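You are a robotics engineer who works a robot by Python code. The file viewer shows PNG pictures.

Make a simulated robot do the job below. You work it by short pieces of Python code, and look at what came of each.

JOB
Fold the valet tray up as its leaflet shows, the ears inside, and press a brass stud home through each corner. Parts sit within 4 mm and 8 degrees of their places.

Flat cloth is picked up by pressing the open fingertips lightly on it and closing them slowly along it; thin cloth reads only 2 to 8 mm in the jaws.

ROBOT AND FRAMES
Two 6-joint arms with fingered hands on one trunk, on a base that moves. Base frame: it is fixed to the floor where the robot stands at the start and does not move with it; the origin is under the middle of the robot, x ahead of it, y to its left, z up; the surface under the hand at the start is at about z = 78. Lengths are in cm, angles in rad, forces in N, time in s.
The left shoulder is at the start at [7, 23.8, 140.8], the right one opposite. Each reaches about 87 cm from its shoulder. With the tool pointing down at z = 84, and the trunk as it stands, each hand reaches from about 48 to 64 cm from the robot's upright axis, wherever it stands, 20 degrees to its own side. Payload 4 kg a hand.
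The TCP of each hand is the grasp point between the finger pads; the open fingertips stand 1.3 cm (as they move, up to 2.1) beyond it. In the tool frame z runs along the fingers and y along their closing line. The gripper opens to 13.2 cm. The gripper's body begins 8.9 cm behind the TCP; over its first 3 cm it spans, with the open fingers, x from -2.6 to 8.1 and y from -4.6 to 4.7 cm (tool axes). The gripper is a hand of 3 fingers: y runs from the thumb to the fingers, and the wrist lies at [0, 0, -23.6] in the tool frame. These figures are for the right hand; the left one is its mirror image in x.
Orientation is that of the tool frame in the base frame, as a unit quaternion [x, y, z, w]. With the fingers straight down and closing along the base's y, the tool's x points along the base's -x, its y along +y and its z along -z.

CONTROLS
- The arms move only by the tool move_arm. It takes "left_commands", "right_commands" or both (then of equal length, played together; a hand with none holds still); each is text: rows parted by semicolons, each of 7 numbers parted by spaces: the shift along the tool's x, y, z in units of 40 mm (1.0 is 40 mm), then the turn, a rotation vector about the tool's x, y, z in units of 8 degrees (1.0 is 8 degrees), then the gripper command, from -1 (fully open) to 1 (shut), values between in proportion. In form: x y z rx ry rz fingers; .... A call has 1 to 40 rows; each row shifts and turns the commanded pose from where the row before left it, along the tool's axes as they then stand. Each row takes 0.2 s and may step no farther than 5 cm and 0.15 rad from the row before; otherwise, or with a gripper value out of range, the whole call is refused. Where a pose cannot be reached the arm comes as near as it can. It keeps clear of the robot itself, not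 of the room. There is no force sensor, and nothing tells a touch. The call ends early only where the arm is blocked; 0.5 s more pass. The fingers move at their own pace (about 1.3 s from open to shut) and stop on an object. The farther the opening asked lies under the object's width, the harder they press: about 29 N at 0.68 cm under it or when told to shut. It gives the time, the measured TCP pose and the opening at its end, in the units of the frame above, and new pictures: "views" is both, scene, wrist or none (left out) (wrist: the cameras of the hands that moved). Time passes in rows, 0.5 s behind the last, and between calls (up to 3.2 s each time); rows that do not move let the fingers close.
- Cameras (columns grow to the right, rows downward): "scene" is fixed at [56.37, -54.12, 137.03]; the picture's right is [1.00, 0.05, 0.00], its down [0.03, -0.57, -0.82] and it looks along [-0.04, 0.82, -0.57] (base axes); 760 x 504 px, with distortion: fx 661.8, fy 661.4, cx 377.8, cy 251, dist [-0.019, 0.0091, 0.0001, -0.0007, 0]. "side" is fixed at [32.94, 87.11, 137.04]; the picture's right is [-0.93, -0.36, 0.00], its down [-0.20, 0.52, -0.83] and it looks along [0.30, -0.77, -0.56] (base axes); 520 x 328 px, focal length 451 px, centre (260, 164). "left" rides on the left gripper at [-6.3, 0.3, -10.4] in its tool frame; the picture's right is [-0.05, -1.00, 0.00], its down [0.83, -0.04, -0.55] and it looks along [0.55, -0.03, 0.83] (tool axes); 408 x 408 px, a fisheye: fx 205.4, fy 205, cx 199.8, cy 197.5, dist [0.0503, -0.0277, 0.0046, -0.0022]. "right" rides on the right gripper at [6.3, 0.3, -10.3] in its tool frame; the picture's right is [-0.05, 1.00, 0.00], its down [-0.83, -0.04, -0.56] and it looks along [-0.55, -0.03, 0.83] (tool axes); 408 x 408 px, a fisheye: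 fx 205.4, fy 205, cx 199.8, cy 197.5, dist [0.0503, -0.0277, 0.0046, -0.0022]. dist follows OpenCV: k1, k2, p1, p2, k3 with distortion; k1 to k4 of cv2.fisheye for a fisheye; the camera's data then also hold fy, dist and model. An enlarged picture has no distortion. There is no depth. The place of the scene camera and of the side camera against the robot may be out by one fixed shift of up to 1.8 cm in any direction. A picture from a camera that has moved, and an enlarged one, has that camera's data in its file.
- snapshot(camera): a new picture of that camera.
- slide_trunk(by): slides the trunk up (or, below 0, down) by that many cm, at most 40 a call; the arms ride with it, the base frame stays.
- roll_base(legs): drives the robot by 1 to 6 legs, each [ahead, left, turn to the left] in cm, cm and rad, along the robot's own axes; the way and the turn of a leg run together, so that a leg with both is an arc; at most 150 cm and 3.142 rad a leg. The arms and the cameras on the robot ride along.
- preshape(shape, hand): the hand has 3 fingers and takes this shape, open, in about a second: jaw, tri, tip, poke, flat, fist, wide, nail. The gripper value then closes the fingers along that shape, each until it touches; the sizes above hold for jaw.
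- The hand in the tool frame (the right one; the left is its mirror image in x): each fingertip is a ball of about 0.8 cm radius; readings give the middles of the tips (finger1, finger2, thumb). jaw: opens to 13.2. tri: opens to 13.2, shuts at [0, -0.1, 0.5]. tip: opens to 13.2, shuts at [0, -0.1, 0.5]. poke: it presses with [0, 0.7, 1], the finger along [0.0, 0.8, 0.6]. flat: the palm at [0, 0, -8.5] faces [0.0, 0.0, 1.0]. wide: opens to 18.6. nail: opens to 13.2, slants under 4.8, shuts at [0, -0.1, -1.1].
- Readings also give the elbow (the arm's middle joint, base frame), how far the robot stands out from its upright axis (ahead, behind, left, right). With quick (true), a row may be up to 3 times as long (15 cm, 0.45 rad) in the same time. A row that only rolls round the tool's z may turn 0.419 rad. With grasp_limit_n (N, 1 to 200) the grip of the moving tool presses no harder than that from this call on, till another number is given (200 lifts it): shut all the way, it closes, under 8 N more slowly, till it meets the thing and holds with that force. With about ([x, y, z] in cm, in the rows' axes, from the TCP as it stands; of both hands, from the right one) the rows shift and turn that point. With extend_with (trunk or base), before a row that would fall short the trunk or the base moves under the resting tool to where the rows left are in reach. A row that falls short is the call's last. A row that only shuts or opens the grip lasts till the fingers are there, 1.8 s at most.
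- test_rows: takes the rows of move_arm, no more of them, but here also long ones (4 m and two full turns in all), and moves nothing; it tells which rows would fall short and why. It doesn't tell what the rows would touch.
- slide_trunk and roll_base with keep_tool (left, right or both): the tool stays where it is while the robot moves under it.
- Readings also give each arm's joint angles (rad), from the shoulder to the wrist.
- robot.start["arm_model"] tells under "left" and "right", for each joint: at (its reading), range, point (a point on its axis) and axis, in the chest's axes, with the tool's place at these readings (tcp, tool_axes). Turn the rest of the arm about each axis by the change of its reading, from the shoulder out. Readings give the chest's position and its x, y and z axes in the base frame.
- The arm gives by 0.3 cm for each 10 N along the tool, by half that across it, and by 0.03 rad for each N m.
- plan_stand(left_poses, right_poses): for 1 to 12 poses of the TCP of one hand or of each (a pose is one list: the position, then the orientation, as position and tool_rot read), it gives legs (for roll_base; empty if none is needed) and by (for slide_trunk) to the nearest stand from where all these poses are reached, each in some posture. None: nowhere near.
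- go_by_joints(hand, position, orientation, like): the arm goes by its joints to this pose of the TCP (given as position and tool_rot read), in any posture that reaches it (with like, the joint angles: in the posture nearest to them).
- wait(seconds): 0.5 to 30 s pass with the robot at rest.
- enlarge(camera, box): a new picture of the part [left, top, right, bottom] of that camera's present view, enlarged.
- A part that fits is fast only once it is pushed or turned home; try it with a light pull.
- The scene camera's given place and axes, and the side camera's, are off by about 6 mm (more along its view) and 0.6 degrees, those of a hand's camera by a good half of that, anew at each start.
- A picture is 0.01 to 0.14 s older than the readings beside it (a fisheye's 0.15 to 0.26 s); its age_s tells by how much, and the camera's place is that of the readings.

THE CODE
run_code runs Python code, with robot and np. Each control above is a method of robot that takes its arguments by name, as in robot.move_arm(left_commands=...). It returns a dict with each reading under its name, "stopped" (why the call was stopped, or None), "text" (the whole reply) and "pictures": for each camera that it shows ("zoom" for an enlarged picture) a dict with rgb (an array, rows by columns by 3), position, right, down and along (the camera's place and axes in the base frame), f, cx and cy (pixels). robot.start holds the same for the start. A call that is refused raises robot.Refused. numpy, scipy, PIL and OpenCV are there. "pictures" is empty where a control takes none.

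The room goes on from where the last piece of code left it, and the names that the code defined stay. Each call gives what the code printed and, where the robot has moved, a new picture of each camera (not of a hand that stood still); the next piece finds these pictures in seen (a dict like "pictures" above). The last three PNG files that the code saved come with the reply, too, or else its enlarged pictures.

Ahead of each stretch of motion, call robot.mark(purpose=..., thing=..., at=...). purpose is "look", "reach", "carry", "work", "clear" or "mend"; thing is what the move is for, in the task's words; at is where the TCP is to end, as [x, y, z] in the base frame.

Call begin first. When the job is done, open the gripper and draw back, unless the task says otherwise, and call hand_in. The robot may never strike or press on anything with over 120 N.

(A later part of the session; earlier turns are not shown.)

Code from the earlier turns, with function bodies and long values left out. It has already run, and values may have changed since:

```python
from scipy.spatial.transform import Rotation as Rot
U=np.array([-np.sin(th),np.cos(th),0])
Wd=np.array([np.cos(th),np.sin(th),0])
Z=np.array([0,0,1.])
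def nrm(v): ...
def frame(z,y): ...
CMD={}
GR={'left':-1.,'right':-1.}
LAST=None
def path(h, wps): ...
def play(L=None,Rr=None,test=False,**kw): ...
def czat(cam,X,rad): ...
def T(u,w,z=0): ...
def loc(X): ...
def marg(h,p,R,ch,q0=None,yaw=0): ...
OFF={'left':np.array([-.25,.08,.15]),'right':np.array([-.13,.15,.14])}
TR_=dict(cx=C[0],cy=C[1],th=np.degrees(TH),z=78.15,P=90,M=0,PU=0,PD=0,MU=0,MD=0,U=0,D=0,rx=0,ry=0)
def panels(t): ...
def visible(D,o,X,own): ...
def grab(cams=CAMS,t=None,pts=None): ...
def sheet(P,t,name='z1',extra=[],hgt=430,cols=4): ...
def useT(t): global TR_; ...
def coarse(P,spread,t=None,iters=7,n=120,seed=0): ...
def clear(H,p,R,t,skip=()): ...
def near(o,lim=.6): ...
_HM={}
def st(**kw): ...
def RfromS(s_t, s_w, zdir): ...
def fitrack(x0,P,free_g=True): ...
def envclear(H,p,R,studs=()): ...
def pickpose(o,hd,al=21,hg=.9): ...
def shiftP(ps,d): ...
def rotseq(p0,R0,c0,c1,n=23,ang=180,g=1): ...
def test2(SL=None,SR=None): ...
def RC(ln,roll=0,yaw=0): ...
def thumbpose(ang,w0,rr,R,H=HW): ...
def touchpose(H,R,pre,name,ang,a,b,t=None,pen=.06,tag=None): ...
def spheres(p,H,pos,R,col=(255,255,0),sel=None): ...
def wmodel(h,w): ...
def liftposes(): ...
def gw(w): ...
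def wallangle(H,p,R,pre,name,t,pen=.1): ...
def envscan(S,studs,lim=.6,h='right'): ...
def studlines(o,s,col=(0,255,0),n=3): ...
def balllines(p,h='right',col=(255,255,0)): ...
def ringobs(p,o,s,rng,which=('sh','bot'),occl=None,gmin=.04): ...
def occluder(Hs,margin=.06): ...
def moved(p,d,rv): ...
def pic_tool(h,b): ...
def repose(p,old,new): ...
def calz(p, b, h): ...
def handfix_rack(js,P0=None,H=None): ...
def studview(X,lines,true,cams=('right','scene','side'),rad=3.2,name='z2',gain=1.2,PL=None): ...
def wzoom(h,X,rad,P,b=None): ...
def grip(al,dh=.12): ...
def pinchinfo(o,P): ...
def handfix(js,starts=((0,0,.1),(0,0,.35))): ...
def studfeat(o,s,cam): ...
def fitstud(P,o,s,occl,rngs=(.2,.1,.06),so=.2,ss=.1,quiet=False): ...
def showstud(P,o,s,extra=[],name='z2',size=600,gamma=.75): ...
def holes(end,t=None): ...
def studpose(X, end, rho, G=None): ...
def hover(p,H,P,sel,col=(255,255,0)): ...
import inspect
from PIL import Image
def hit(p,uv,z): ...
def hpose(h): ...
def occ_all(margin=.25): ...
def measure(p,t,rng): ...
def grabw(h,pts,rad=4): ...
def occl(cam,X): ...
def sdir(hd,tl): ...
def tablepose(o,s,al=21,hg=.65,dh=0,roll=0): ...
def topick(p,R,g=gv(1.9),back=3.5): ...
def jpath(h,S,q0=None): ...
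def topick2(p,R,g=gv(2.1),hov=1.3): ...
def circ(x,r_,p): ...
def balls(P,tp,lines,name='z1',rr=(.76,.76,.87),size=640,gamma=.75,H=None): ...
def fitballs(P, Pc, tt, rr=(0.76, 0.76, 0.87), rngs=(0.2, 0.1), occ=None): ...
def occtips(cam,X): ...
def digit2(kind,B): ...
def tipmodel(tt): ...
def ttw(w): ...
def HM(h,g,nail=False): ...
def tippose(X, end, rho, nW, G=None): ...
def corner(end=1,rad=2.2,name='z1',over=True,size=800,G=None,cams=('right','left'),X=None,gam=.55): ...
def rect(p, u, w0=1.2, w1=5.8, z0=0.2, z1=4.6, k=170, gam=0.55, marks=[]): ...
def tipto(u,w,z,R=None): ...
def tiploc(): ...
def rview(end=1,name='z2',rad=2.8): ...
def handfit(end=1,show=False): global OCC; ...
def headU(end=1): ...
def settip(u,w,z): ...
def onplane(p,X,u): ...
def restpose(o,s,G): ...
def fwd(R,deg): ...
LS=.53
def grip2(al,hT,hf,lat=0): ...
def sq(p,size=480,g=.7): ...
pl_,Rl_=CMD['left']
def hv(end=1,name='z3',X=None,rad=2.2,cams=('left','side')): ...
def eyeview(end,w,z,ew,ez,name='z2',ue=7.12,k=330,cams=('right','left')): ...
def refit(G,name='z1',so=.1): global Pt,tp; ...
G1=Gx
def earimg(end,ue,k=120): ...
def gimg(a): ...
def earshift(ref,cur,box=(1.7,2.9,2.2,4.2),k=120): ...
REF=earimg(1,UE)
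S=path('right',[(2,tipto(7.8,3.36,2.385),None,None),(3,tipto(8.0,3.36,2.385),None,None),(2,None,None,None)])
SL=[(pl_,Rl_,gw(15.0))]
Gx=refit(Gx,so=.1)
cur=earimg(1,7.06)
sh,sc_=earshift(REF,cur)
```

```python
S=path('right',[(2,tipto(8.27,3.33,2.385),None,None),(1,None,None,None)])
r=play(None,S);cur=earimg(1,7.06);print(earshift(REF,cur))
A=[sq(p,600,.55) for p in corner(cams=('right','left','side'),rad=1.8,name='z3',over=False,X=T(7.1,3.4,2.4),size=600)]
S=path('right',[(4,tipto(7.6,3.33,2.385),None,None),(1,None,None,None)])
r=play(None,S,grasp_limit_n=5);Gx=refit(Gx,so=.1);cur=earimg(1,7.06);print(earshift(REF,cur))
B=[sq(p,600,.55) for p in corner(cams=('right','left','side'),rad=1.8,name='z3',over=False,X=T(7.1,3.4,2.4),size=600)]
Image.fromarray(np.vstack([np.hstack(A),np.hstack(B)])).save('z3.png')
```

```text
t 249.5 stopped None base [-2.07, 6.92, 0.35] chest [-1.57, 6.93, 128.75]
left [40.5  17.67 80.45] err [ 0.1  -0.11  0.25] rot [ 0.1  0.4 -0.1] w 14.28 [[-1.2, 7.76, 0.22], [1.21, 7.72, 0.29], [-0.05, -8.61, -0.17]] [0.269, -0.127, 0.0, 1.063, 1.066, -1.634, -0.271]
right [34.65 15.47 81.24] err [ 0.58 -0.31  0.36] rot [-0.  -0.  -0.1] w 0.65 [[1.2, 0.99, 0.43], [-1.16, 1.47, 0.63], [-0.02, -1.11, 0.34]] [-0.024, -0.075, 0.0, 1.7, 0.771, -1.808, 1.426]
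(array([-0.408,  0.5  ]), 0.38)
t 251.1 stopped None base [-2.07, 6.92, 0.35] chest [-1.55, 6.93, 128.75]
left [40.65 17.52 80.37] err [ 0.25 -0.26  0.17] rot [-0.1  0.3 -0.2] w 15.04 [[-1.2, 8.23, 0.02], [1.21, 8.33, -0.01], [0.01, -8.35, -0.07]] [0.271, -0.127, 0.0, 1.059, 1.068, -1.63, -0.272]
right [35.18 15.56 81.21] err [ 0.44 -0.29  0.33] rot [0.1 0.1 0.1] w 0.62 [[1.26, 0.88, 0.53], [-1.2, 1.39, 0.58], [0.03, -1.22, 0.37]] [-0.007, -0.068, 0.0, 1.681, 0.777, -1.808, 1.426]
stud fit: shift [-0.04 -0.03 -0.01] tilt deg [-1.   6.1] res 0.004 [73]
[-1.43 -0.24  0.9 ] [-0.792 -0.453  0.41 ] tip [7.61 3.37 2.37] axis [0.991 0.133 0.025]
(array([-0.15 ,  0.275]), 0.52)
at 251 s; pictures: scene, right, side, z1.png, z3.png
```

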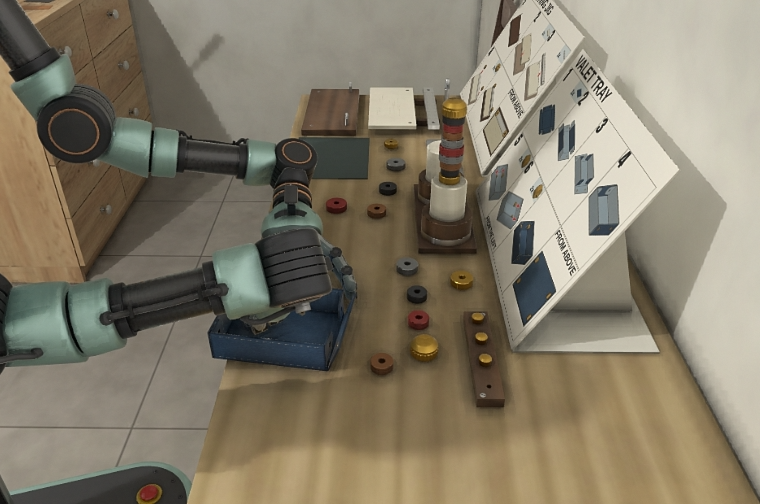

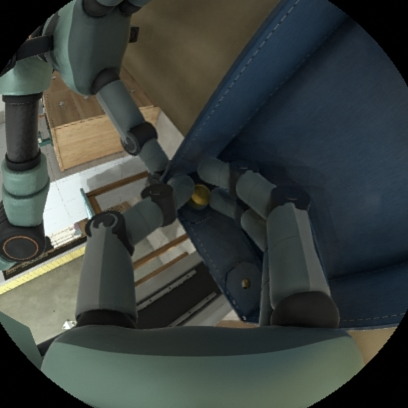

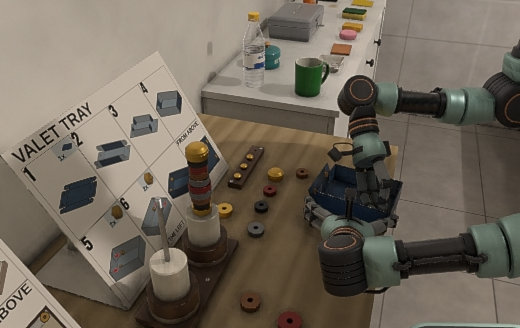

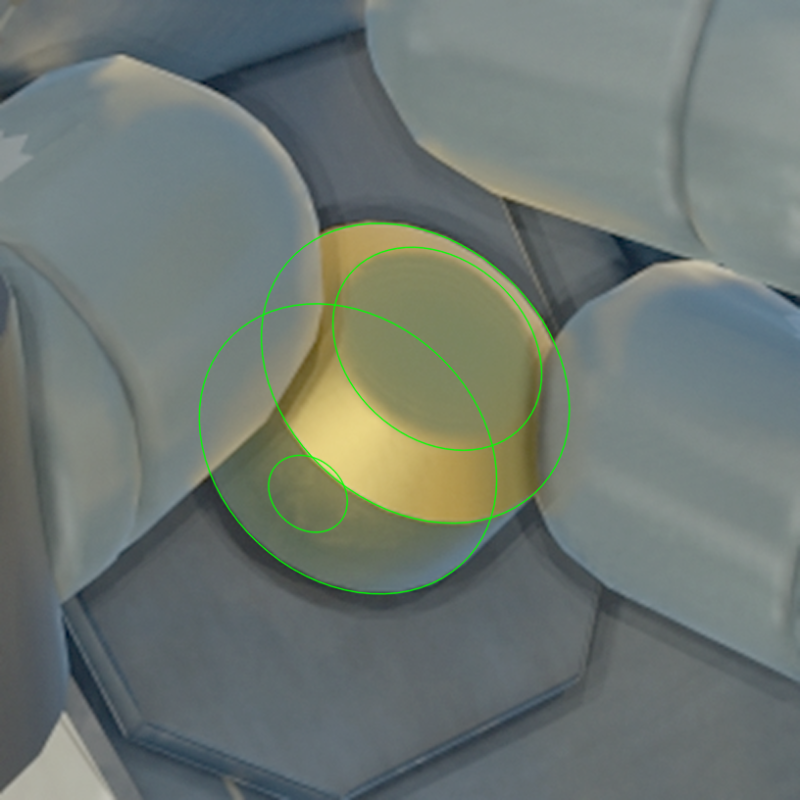

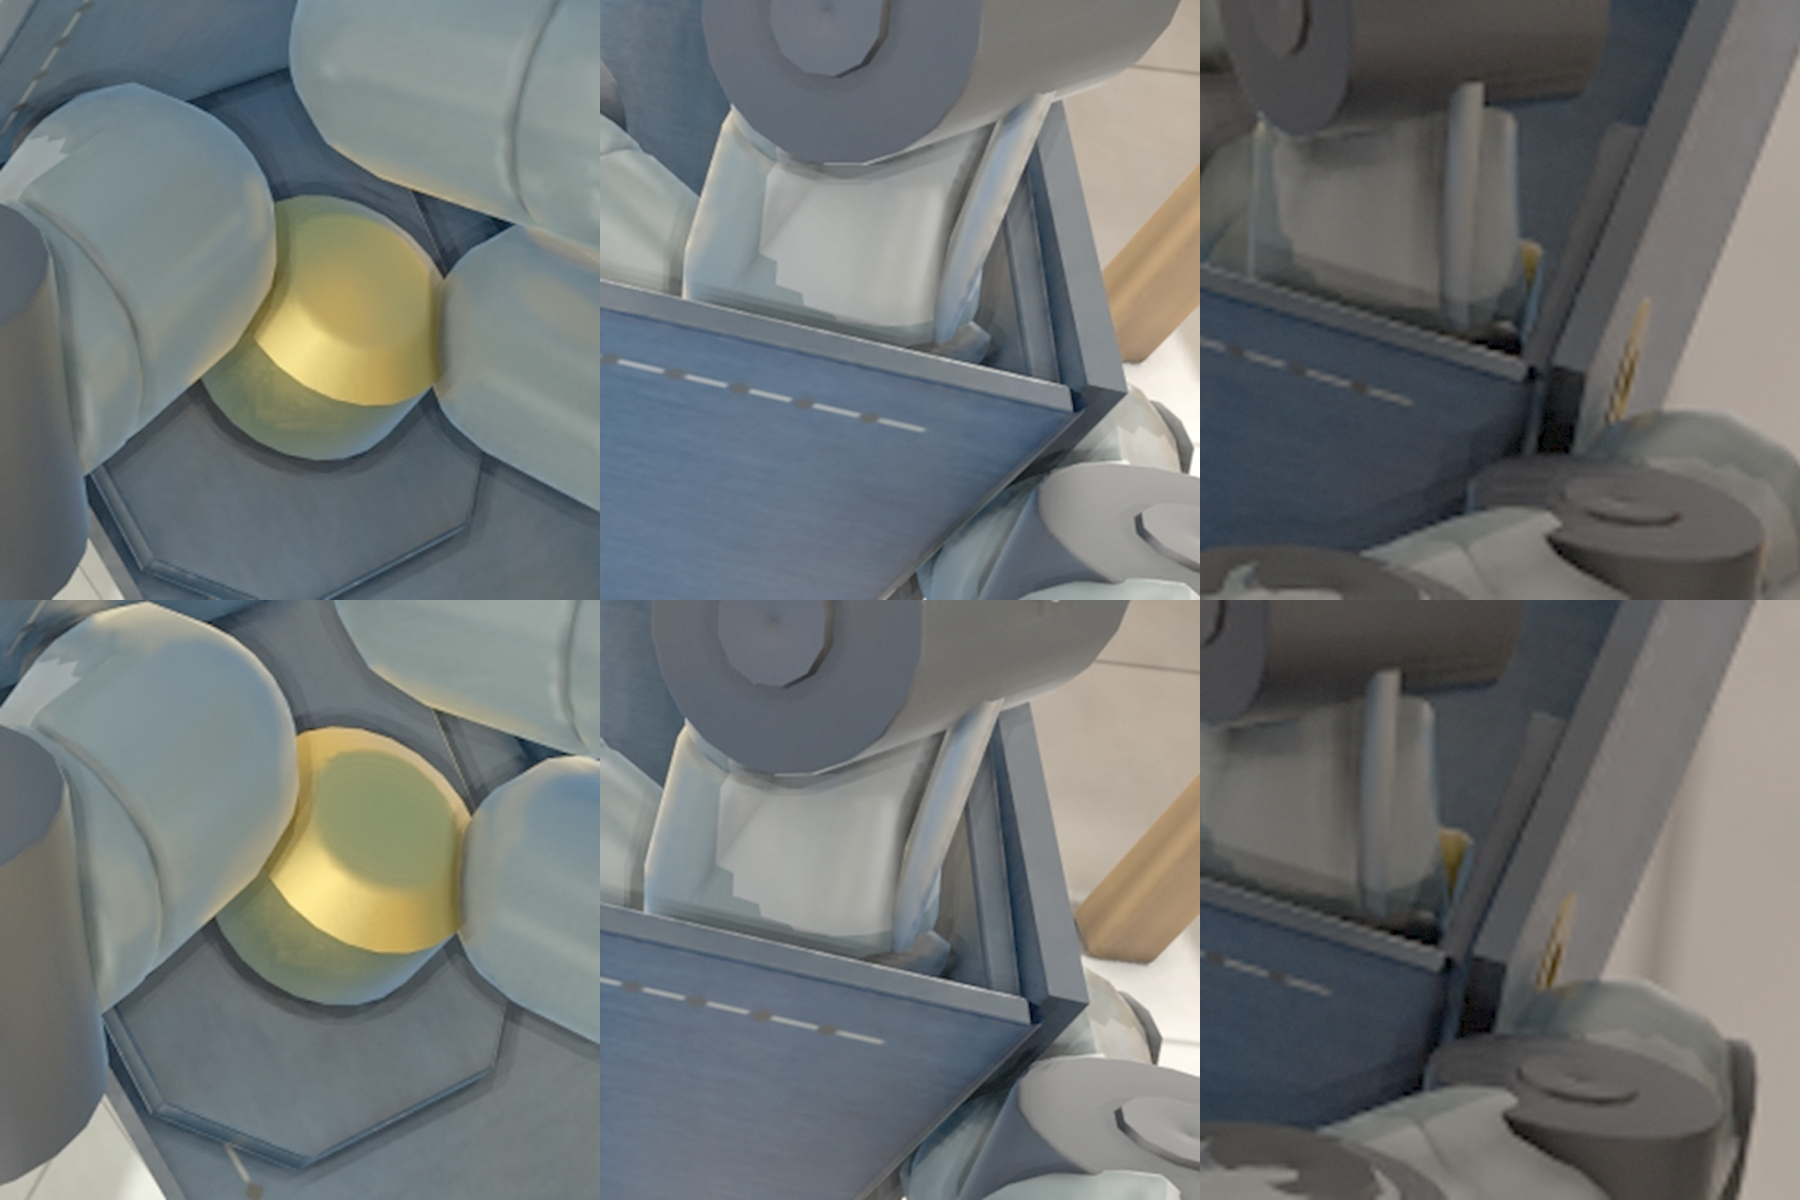

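```python
OCC=occ_all(.2);t0=st(cx=40.2,cy=11.3,th=85,D=60,U=91,PU=91,P=87)
P_=grab(('scene','side'),t0)+grabw('left',[T(7.3,3.5,2.5),T(-7.3,1.5,2.5),T(-7.3,-5.5,2.5),T(0,4.5,3)],5)
t=coarse(P_,dict(cx=.4,cy=.5,th=3,D=10),t0)
t,P2=fit2(P_,['cx','cy','th','P','M','U','D','PD','MD'],t,rngs=(.3,.2,.1));sheet(P2,t,'z1',hgt=470)
```

```text
{'cx': 40.14, 'cy': 11.46, 'th': 83.99, 'P': 87.35, 'M': 90.31, 'U': 92.17, 'D': 69.5, 'PD': 87.39, 'MD': 88.66} {'M': 298, 'U': 15, 'MD': 178, 'P': 271, 'PD': 87, 'D': 151, 'MU': 2} med res mm 0.16 {'left': [-0.01, 0.07, -0.06], 'scene': [0.0, -0.03, 0.02], 'side': [0.02, -0.0, 0.06]}
at 251 s; pictures: z1.png
```

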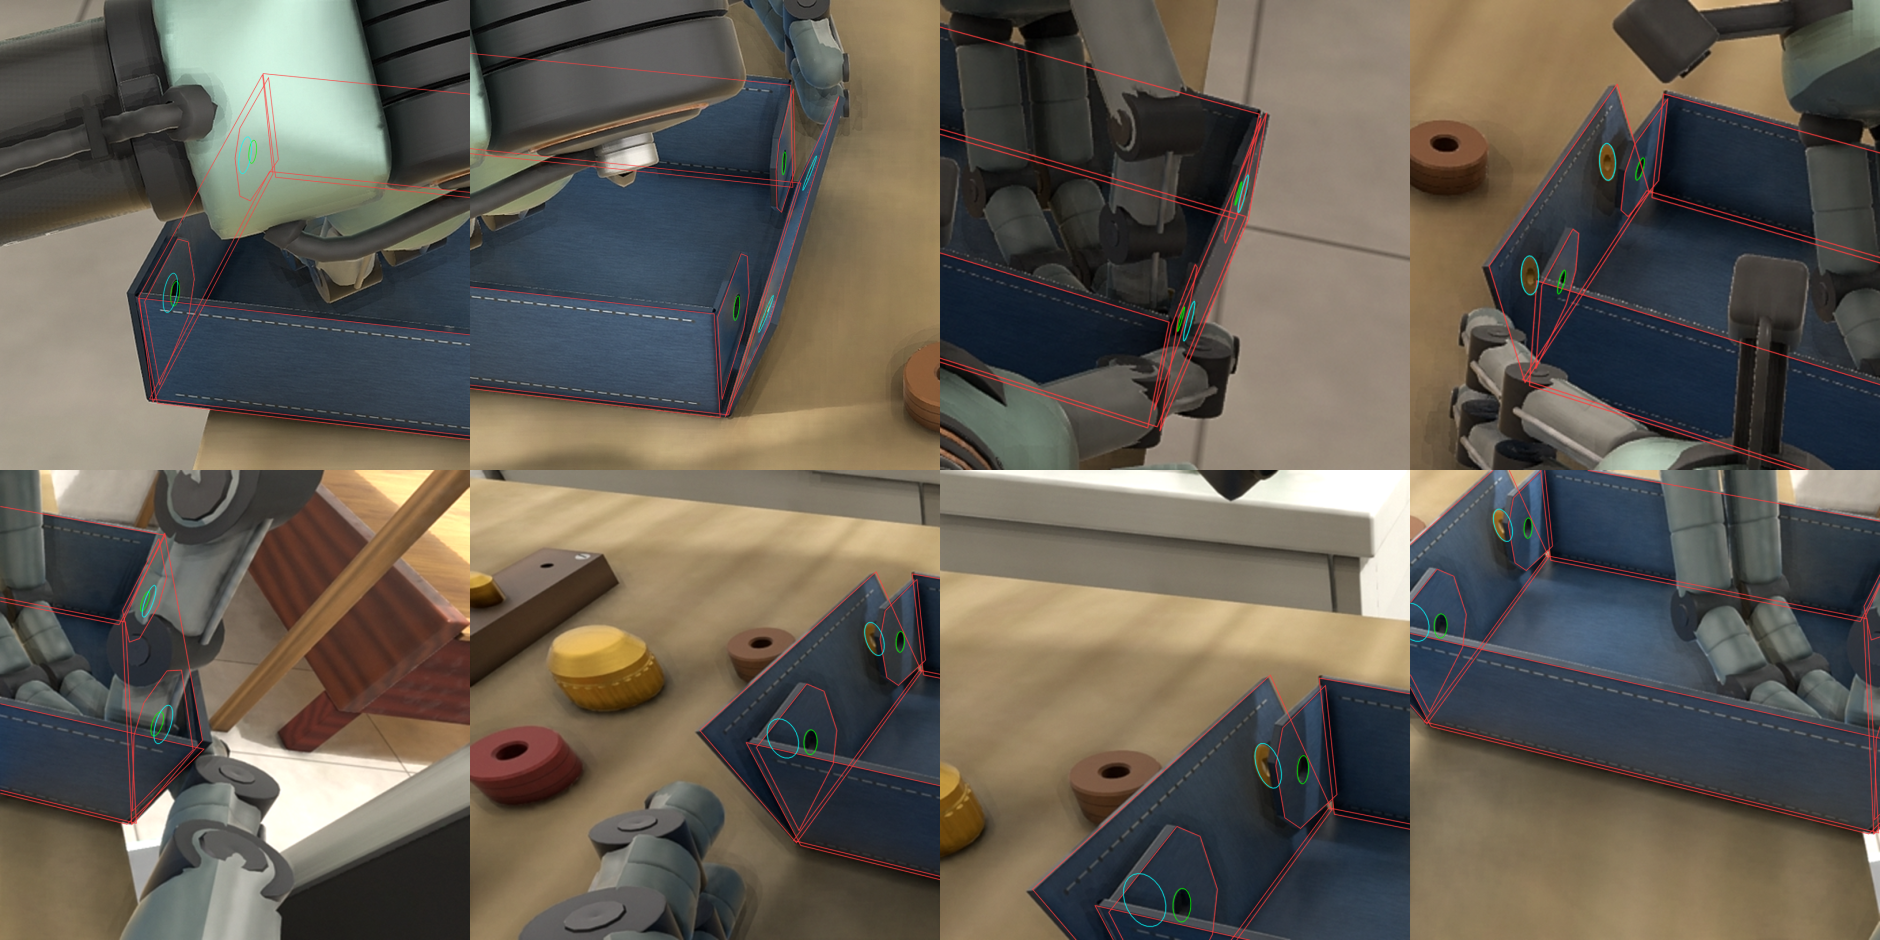

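```python
useT(t);G1=Gx
pc,Rc=CMD['right']
SL=[(pl_,Rl_,-1.)]*1
robot.mark(purpose='work',thing='first brass stud, tried with a light pull',at=list(map(float,pc-.8*U)))
S=[(pc,Rc,GR['right'])]+path('right',[(4,pc-.8*U,None,None),(1,None,None,None)])
r=play(SL,S);CLAMP=False
OCC=occ_all(.2)
P_=grab(('scene','side'))+grabw('left',[T(7.3,3.5,2.5),T(-7.3,3.5,2.5),T(-7.3,-3.5,2.5),T(0,5.5,3)],5)
t=coarse(P_,dict(cx=.5,cy=.3,th=2,U=8),st(cx=40.6,U=85))
t,P2=fit2(P_,['cx','cy','th','P','M','U','D','PD','MD'],t,rngs=(.3,.2,.1));sheet(P2,t,'z1',hgt=470)
corner(cams=('right','left','side'),rad=1.8,name='z3',over=False,X=T(6.6,3.4,2.4),size=600);None
```

```text
t 252.8 stopped None base [-2.07, 6.92, 0.35] chest [-1.55, 6.93, 128.75]
left [40.68 17.49 80.36] err [ 0.28 -0.29  0.16] rot [0.1 0.3 0. ] w 18.62 [[-1.24, 10.28, -1.3], [1.19, 10.33, -1.4], [-0.07, -10.34, -1.66]] [0.269, -0.129, 0.0, 1.061, 1.066, -1.628, -0.271]
right [35.97 15.52 81.22] err [ 0.43 -0.24  0.34] rot [0.1 0.1 0.1] w 0.67 [[1.17, 1.08, 0.47], [-1.26, 1.13, 0.51], [0.03, -1.22, 0.37]] [0.016, -0.056, 0.0, 1.656, 0.791, -1.806, 1.428]
Traceback (most recent call last):
  File "code170", line 8, in occ_all
    H=HM(h,GR[h]);p,R=hpose(h);X=H[0]@R.T+p;wr=p-23.6*R[:,2];el=np.array(LAST[h+'_elbow'])
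  File "code185", line 3, in HM
    if h=='left': return HLc if CLAMP else _HM1(h,g,nail)
                                           ~~~~^^^^^^^^^^
  File "code134", line 6, in HM
    if k not in _HM: _HM[k]=wmodel('left',k[1])
                            ~~~~~~^^^^^^^^^^^^^
  File "code133", line 10, in wmodel
    S=digit2('f',1.2,*J['f'])+digit2('f',-1.2,*J['f'])+digit2('t',0,*J['t']);X,r,tg=handmodel(h,5);k=np.isin(tg,['palm','wrist','cam'])
      ~~~~~~^^^^^^^^^^^^^^^^^
TypeError: digit2() takes 2 positional arguments but 5 were given
at 253 s; pictures: scene, right, left, side
```

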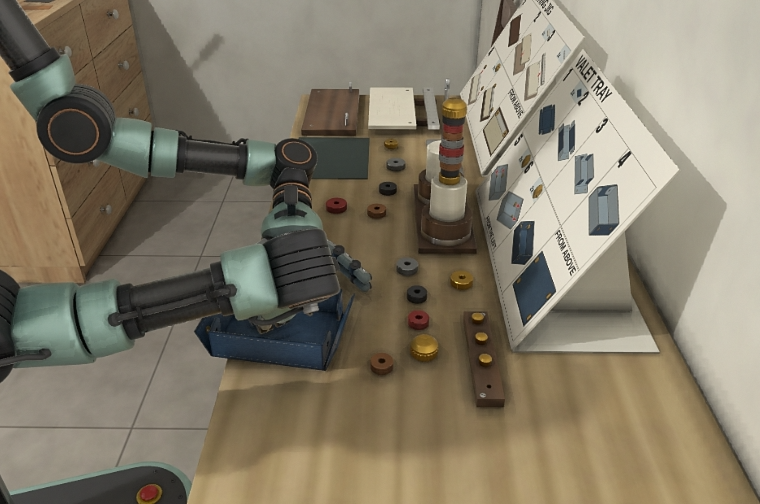

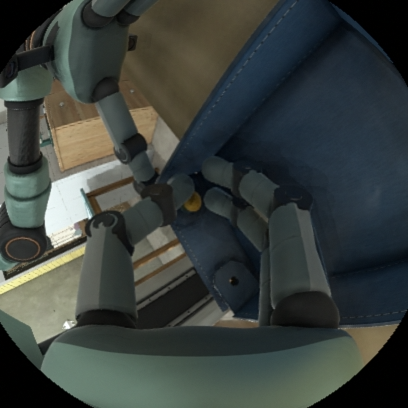

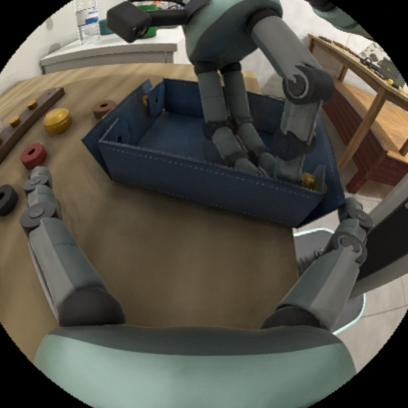

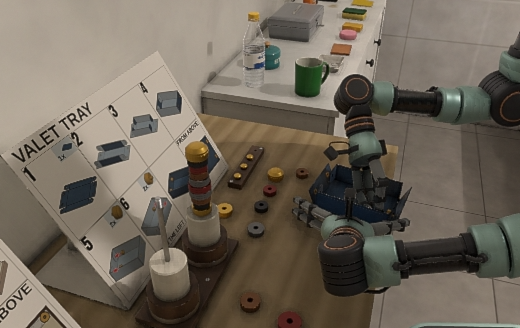

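```python
import linecache
src133=''.join(linecache.getlines('code133'));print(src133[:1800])
HOLD=False
corner(cams=('right','left','side'),rad=2.6,name='z3',over=False,X=T(7.2,3.4,2.4),size=640);None
```

```text
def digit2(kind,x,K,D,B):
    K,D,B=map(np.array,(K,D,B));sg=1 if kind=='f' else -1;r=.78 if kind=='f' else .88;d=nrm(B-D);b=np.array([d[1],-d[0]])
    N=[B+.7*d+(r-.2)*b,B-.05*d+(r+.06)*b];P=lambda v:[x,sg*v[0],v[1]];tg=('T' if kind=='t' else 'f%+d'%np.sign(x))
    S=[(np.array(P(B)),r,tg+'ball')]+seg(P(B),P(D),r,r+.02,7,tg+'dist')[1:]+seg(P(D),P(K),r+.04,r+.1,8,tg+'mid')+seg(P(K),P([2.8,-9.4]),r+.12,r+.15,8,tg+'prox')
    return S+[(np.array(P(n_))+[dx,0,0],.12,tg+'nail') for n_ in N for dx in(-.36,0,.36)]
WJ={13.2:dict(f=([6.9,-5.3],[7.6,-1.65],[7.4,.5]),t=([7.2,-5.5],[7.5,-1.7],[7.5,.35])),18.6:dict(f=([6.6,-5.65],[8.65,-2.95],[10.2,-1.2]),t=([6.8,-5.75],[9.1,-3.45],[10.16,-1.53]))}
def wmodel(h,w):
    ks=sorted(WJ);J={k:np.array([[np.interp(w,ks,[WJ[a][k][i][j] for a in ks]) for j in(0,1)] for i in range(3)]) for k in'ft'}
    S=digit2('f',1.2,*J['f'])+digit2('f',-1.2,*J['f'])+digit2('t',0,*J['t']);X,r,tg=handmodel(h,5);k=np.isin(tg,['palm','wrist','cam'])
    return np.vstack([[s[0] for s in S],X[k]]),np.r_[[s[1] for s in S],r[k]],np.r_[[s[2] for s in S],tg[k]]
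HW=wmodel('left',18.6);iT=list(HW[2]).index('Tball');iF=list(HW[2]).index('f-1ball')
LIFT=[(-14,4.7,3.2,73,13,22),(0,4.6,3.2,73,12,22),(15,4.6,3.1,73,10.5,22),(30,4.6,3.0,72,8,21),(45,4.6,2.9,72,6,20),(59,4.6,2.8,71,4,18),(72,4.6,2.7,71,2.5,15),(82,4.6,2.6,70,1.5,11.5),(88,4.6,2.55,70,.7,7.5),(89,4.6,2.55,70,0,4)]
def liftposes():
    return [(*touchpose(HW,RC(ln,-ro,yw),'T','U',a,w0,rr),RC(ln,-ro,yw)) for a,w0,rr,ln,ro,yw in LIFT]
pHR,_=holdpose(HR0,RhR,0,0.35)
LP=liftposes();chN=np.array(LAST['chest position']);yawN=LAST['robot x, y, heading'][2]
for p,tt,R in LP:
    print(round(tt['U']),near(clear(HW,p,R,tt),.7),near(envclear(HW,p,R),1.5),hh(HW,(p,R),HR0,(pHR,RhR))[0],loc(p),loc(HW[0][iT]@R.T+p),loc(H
at 253 s; pictures: z3.png
```

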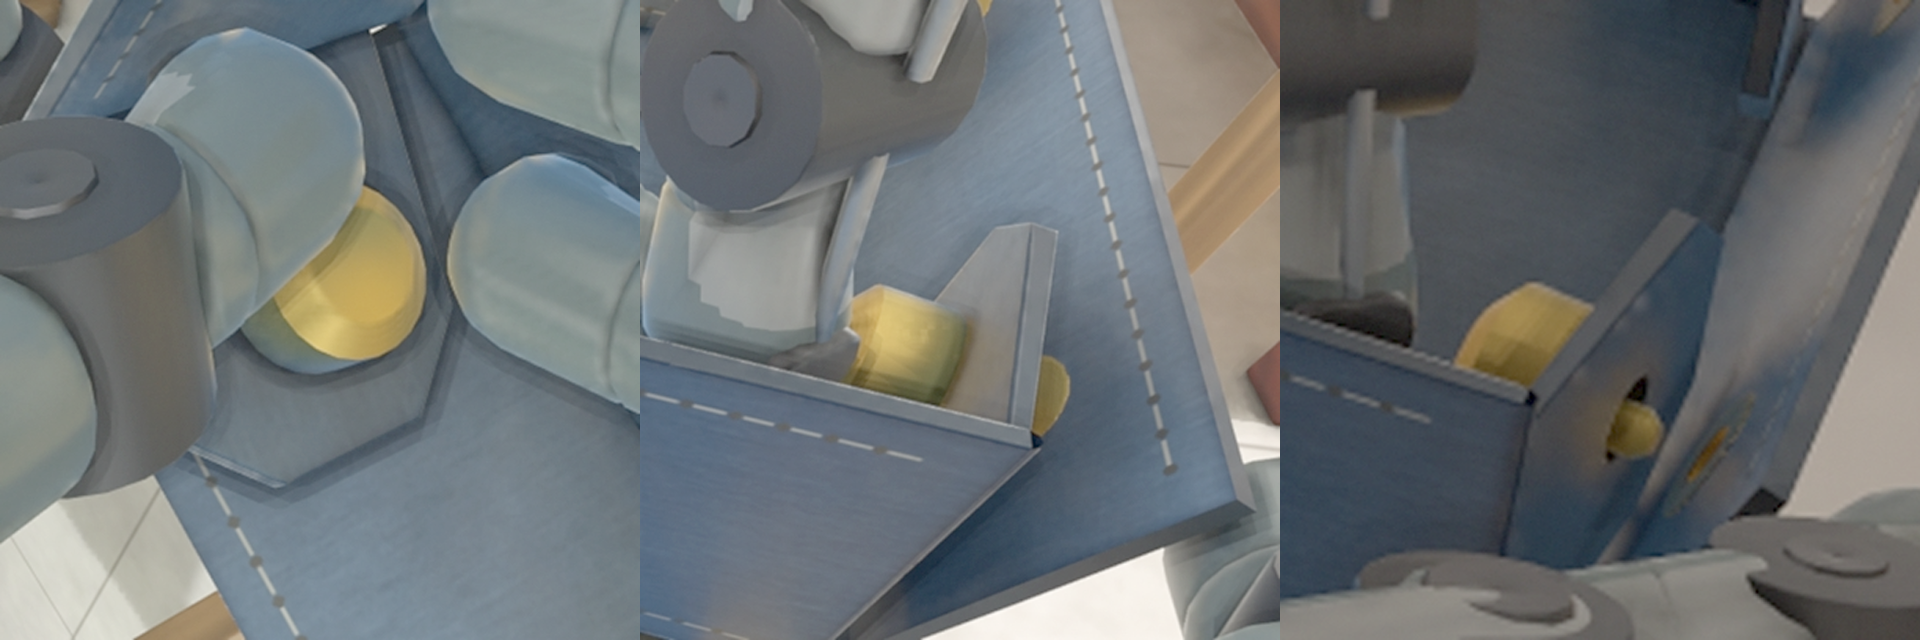

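```python
digit3=digit2
exec(inspect.getsource(tipmodel).replace('digit2','digit3'))
exec(src133.split('WJ=')[0])
_HM.clear()
OCC=occ_all(.2)
t0=st(cx=40.0,cy=11.4,th=83,U=66,PU=78,D=69)
P_=grab(('scene','side'),t0)+grabw('left',[T(7.8,3.5,2.5),T(-7.3,3.5,2.5),T(-7.3,-3.5,2.5),T(0,5.5,3)],5)+grabw('right',[T(7.8,3.5,2.5),T(7.8,-3.5,2.5),T(2,5.5,3)])
t=coarse(P_,dict(cx=.3,cy=.3,th=1.5,U=5,PU=6),t0)
t,P2=fit2(P_,['cx','cy','th','P','M','U','D','PU','PD','MU','MD'],t,rngs=(.3,.2,.1));sheet(P2,t,'z1',hgt=470)
for a,b_ in zip(P_,P2): print(a['cam'],(b_['position']-a['position']).round(2),end='; ')
```

```text
{'cx': 39.96, 'cy': 11.61, 'th': 83.17, 'P': 87.49, 'M': 90.4, 'U': 68.96, 'D': 69.81, 'PU': 79.62, 'PD': 87.67, 'MU': 82.77, 'MD': 89.12} {'M': 284, 'U': 133, 'MD': 207, 'P': 333, 'PU': 36, 'PD': 86, 'D': 156, 'MU': 44} med res mm 0.15 {'left': [-0.03, -0.0, -0.08], 'right': [-0.12, 0.01, 0.14], 'scene': [0.01, -0.03, 0.03], 'side': [0.03, 0.01, 0.07]}
scene [0.   0.04 0.01]; scene [0.   0.04 0.01]; side [-0.01 -0.06 -0.05]; side [-0.01 -0.06 -0.05]; left [0.03 0.05 0.07]; left [0.03 0.05 0.07]; left [0.03 0.05 0.07]; left [0.03 0.05 0.07]; right [-0.16  0.09  0.02]; right [-0.16  0.09  0.02]; right [-0.16  0.09  0.02];
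at 253 s; pictures: z1.png
```

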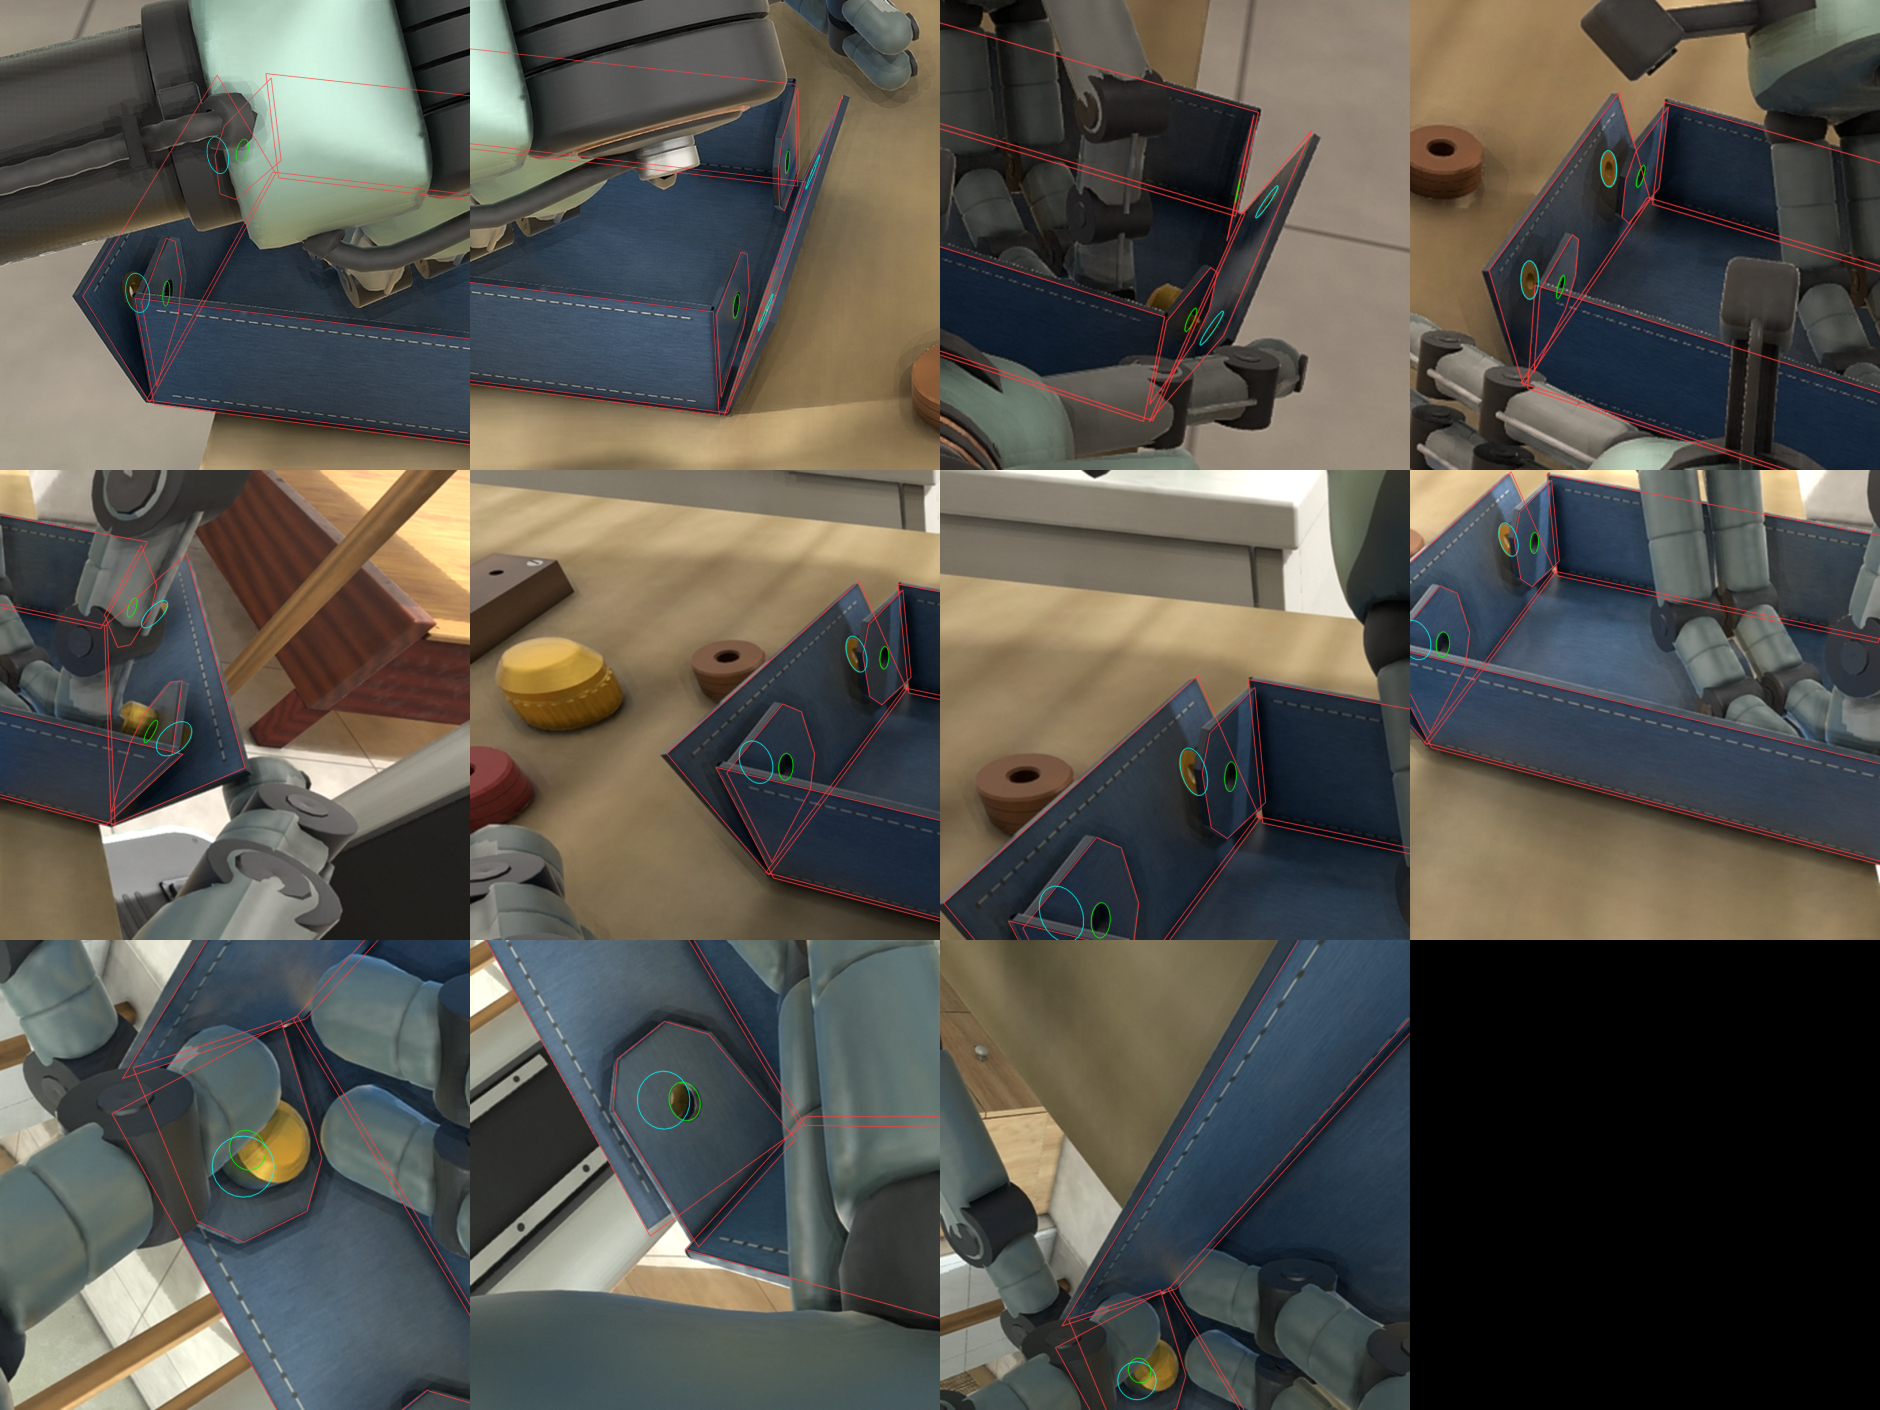

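```python
useT(t);OFF['right']=OFF['right']+[-.08,.05,.0];OFF['left']=OFF['left']+[.03,.03,.05];OCC=occ_all(.05)
Dp=panels(TR_);eh,ey=holes(1);s0=-Dp['PU'][3]
def occl(cam,X): return OCC(cam,X)|~visible(Dp,cam,X,np.array(['x']*len(X)))
Ps=[wzoom('right',eh,1.8,hpose('right')),wzoom('left',eh,1.8,hpose('left')),czat('side',eh,1.8)]
oH,sH=fitstud(Ps,eh-.16*Z,s0,occl,rngs=(.15,.08,.05),so=.2,ss=.1);showstud(Ps,oH,sH,extra=[],name='z1',size=640,gamma=.6)
print('hole',loc(eh),'stud',loc(oH),'tip',loc(oH+LS*sH),np.round([sH@U,sH@Wd,sH[2]],2))
ch=LAST['chest position'];tc=st(U=91,PU=91)
# pliers by the right hand
for inside in('thumb','fingers'):
  for ln in(15,25,35,45):
    zt=-Z*np.cos(np.radians(ln))+Wd*np.sin(np.radians(ln));R=frame(zt,U if inside=='thumb' else -U);p=T(6.86,3.4,2.4)-R@[0,0,.45]
    best=max((marg('right',p,R,ch,[0,-.07,0,1.68,.77,-1.8,q7],.35) for q7 in(-2.5,-.5,1,2.6)),key=lambda a:a[0])
    print(inside,ln,round(best[0],2),best[1].round(2),near(clear(tipmodel(ttw(1.5)),p,R,tc),.5))
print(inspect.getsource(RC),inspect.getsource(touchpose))
```

```text
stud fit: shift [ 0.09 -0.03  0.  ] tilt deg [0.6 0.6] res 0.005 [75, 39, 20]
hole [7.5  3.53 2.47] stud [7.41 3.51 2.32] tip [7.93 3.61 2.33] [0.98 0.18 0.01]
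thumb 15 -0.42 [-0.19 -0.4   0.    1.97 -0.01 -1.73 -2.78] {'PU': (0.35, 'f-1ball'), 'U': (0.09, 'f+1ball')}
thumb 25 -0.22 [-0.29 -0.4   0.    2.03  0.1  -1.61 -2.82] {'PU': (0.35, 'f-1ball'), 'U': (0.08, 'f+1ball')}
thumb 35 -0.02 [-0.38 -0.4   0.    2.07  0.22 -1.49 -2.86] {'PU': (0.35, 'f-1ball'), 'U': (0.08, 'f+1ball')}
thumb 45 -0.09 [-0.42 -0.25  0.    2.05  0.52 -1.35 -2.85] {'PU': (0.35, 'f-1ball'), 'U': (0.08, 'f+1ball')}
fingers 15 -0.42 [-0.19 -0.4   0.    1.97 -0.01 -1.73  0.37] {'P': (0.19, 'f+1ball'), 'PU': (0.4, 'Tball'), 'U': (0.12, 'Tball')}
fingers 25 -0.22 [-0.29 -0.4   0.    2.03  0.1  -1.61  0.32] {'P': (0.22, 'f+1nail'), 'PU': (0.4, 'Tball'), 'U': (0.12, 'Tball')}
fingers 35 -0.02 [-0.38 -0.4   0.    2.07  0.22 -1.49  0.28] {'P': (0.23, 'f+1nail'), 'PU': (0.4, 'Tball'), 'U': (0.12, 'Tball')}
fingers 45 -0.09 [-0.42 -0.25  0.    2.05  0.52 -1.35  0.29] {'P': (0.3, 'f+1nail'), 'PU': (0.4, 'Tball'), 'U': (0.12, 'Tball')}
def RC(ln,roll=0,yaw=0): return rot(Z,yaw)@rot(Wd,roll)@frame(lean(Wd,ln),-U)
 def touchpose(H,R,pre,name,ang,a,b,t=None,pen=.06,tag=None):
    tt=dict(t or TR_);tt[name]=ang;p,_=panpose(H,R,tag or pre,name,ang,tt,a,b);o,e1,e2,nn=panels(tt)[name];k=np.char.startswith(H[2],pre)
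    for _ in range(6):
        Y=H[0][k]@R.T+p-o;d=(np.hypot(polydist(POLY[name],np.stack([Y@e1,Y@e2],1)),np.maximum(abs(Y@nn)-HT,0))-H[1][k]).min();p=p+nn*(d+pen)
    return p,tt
at 253 s; pictures: z1.png
```

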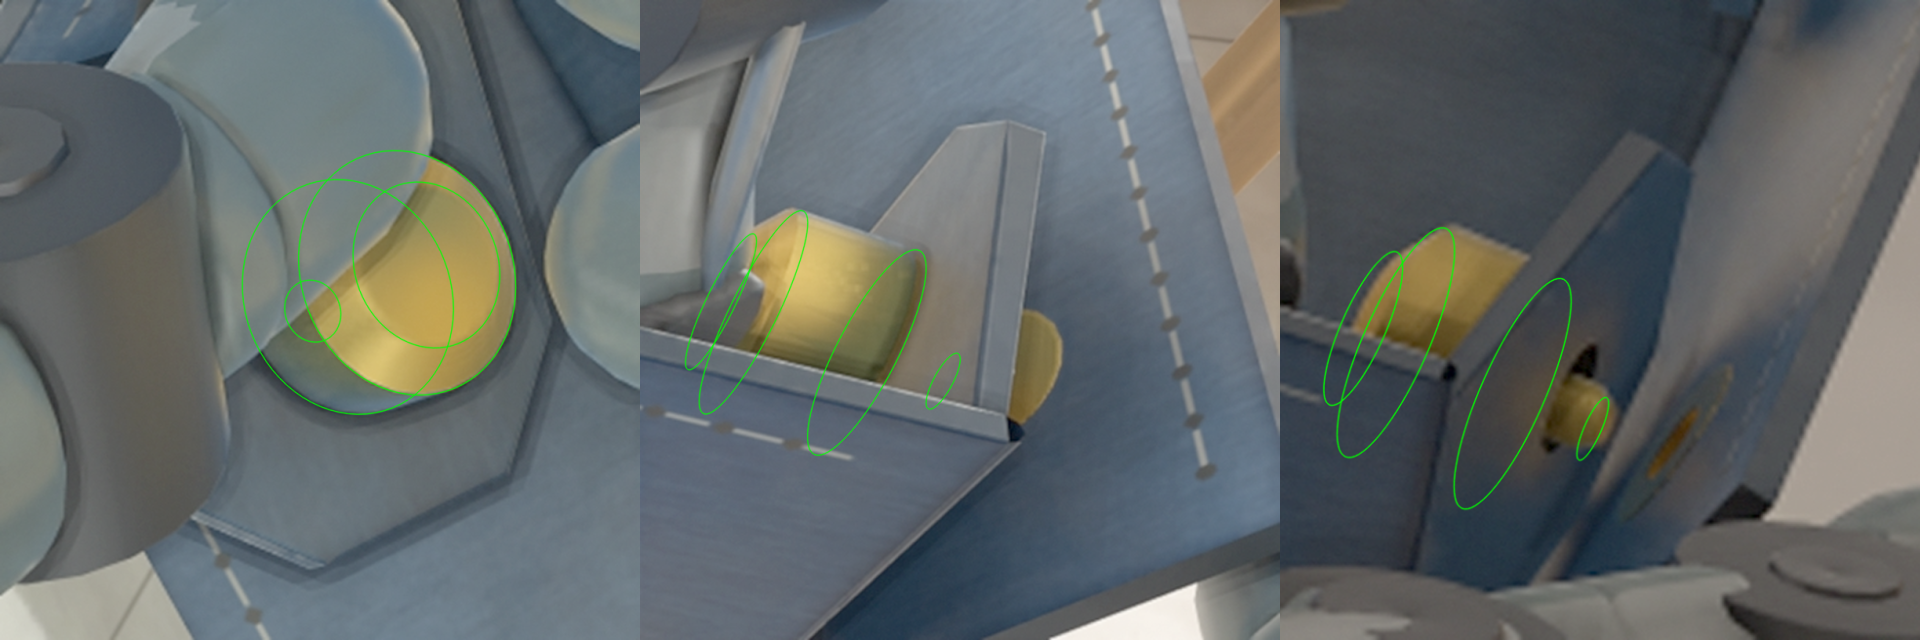

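```python
Pl=hpose('left');HW=wmodel('left',18.6);iT=list(HW[2]).index('Tball');print('thumb now',loc(HW[0][iT]@Pl[1].T+Pl[0]),near(clear(HW,*Pl,TR_),1.5))
TS=np.array([[1.2,.8,.5],[-1.2,.8,.5],[0,-.9,.4]]);HS=tipmodel(TS)
def nestpose(X,end,rho,al=20):
    # head's top at X, between the shut thumb and lower finger
    v=nrm(TS[1]-TS[2]);L=np.linalg.norm(TS[1]-TS[2]);z=nrm(np.array([0,0,1.])-v*v[2]);q=np.cross(v,z);q*=-np.sign(q[0])
    s=nrm(np.cos(np.radians(al))*q+np.sin(np.radians(al))*z+v*.06/L);c=(TS[1]+TS[2])/2+.04*v+.62*s
    R=RfromS(s,end*U,-Z*np.cos(np.radians(rho))+Wd*np.sin(np.radians(rho)));return X-R@c,R
for al in(15,22,28):
  for rho in(38,44,50):
    p,R=nestpose(T(6.3,3.4,2.36),1,rho,al);print(al,rho,near(clear(HS,p,R,TR_),.6),round(marg('right',p,R,ch,None,.35)[0],2),np.degrees(Rot.from_matrix(R@CMD['right'][1].T).magnitude()).round(1))
def anvil(w,ln,yaw,ang,b=3.15,a=3.4,pen=.05,t=None):
    H=wmodel('left',w);R=RC(ln,0,yaw);p,tt_=touchpose(H,R,'T','U',ang,a,b,t=t,pen=pen);return H,p,R,tt_
for w in(11,13.2,15):
  for ln in(60,70):
    for yaw in(14,20,26):
        H,p,R,tt_=anvil(w,ln,yaw,90);i=list(H[2]).index('Tball')
        print(w,ln,yaw,near(clear(H,p,R,tt_),.8),round(marg('left',p,R,ch,None,.35)[0],2),loc(H[0][i]@R.T+p),near(envclear(H,p,R),1))
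```

```text
thumb now [10.24  4.92  2.65] {'U': (0.27, 'Tdist'), 'table': (0.83, 'f+1ball')}
15 38 {'P': (0.25, 'Tnail')} -0.0 13.5
15 44 {'B': (0.37, 'f-1mid'), 'P': (0.3, 'Tnail'), 'table': (0.57, 'f-1mid')} 0.07 13.9
15 50 {'B': (0.12, 'f-1mid'), 'P': (0.38, 'Tnail'), 'M': (0.33, 'f-1prox'), 'table': (0.32, 'f-1mid')} 0.13 16.5
22 38 {'B': (0.49, 'f-1mid'), 'P': (0.27, 'Tnail')} 0.04 6.8
22 44 {'B': (0.25, 'f-1mid'), 'P': (0.32, 'Tnail'), 'table': (0.45, 'f-1mid')} 0.1 7.6
22 50 {'B': (0.02, 'f-1mid'), 'P': (0.36, 'f+1nail'), 'M': (0.43, 'f-1prox'), 'table': (0.22, 'f-1mid')} 0.15 11.9
28 38 {'B': (0.38, 'f-1mid'), 'P': (0.29, 'Tnail'), 'table': (0.58, 'f-1mid')} 0.07 2.7
28 44 {'B': (0.14, 'f-1mid'), 'P': (0.3, 'f+1nail'), 'table': (0.34, 'f-1mid')} 0.12 4.6
28 50 {'B': (-0.07, 'f-1mid'), 'P': (0.21, 'f+1nail'), 'M': (0.57, 'f-1prox'), 'table': (0.13, 'f-1mid')} 0.16 10.3
11 60 14 {'P': (-0.26, 'f-1ball'), 'PU': (-0.19, 'Tball'), 'PD': (0.11, 'f-1nail'), 'U': (-0.05, 'Tball')} -0.03 [8.43 3.4  3.05] {}
11 60 20 {'PU': (-0.19, 'Tball'), 'U': (-0.05, 'Tball')} -0.01 [8.43 3.4  3.05] {}
11 60 26 {'PU': (-0.19, 'Tball'), 'U': (-0.05, 'Tball')} 0.0 [8.43 3.4  3.05] {}
11 70 14 {'P': (-0.09, 'f-1ball'), 'PU': (-0.19, 'Tball'), 'PD': (0.26, 'f-1nail'), 'U': (-0.05, 'Tball')} 0.03 [8.43 3.4  3.05] {}
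11 70 20 {'PU': (-0.19, 'Tball'), 'U': (-0.05, 'Tball')} 0.05 [8.43 3.4  3.05] {}
11 70 26 {'PU': (-0.19, 'Tball'), 'U': (-0.05, 'Tball')} 0.06 [8.43 3.4  3.05] {}
13.2 60 14 {'P': (-0.26, 'f-1ball'), 'PU': (-0.19, 'Tball'), 'PD': (0.11, 'f-1nail'), 'U': (-0.05, 'Tball')} -0.03 [8.43 3.4  3.05] {}
13.2 60 20 {'PU': (-0.19, 'Tball'), 'U': (-0.05, 'Tball')} -0.01 [8.43 3.4  3.05] {}
13.2 60 26 {'PU': (-0.19, 'Tball'), 'U': (-0.05, 'Tball')} 0.0 [8.43 3.4  3.05] {}
13.2 70 14 {'P': (-0.09, 'f-1ball'), 'PU': (-0.19, 'Tball'), 'PD': (0.26, 'f-1nail'), 'U': (-0.05, 'Tball')} 0.03 [8.43 3.4  3.05] {}
13.2 70 20 {'PU': (-0.19, 'Tball'), 'U': (-0.05, 'Tball')} 0.05 [8.43 3.4  3.05] {}
13.2 70 26 {'PU': (-0.19, 'Tball'), 'U': (-0.05, 'Tball')} 0.06 [8.43 3.4  3.05] {}
15 60 14 {'P': (0.03, 'f-1ball'), 'PU': (-0.19, 'Tball'), 'PD': (0.11, 'f-1ball'), 'U': (-0.05, 'Tball'), 'D': (0.56, 'f-1nail')} -0.04 [8.43 3.4  3.05] {}
15 60 20 {'P': (0.54, 'Tmid'), 'PU': (-0.19, 'Tball'), 'U': (-0.05, 'Tball')} -0.02 [8.43 3.4  3.05] {}
15 60 26 {'P': (0.77, 'Tmid'), 'PU': (-0.19, 'Tball'), 'U': (-0.05, 'Tball')} -0.01 [8.43 3.4  3.05] {}
15 70 14 {'P': (0.17, 'f-1ball'), 'PU': (-0.19, 'Tball'), 'PD': (0.28, 'f-1ball'), 'U': (-0.05, 'Tball'), 'D': (0.77, 'f-1nail')} 0.02 [8.43 3.4  3.05] {}
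15 70 20 {'P': (0.58, 'Tmid'), 'PU': (-0.19, 'Tball'), 'U': (-0.05, 'Tball')} 0.04 [8.43 3.4  3.05] {}
15 70 26 {'PU': (-0.19, 'Tball'), 'U': (-0.05, 'Tball')} 0.05 [8.43 3.4  3.05] {}
at 253 s; pictures: none, as the robot has not moved
```

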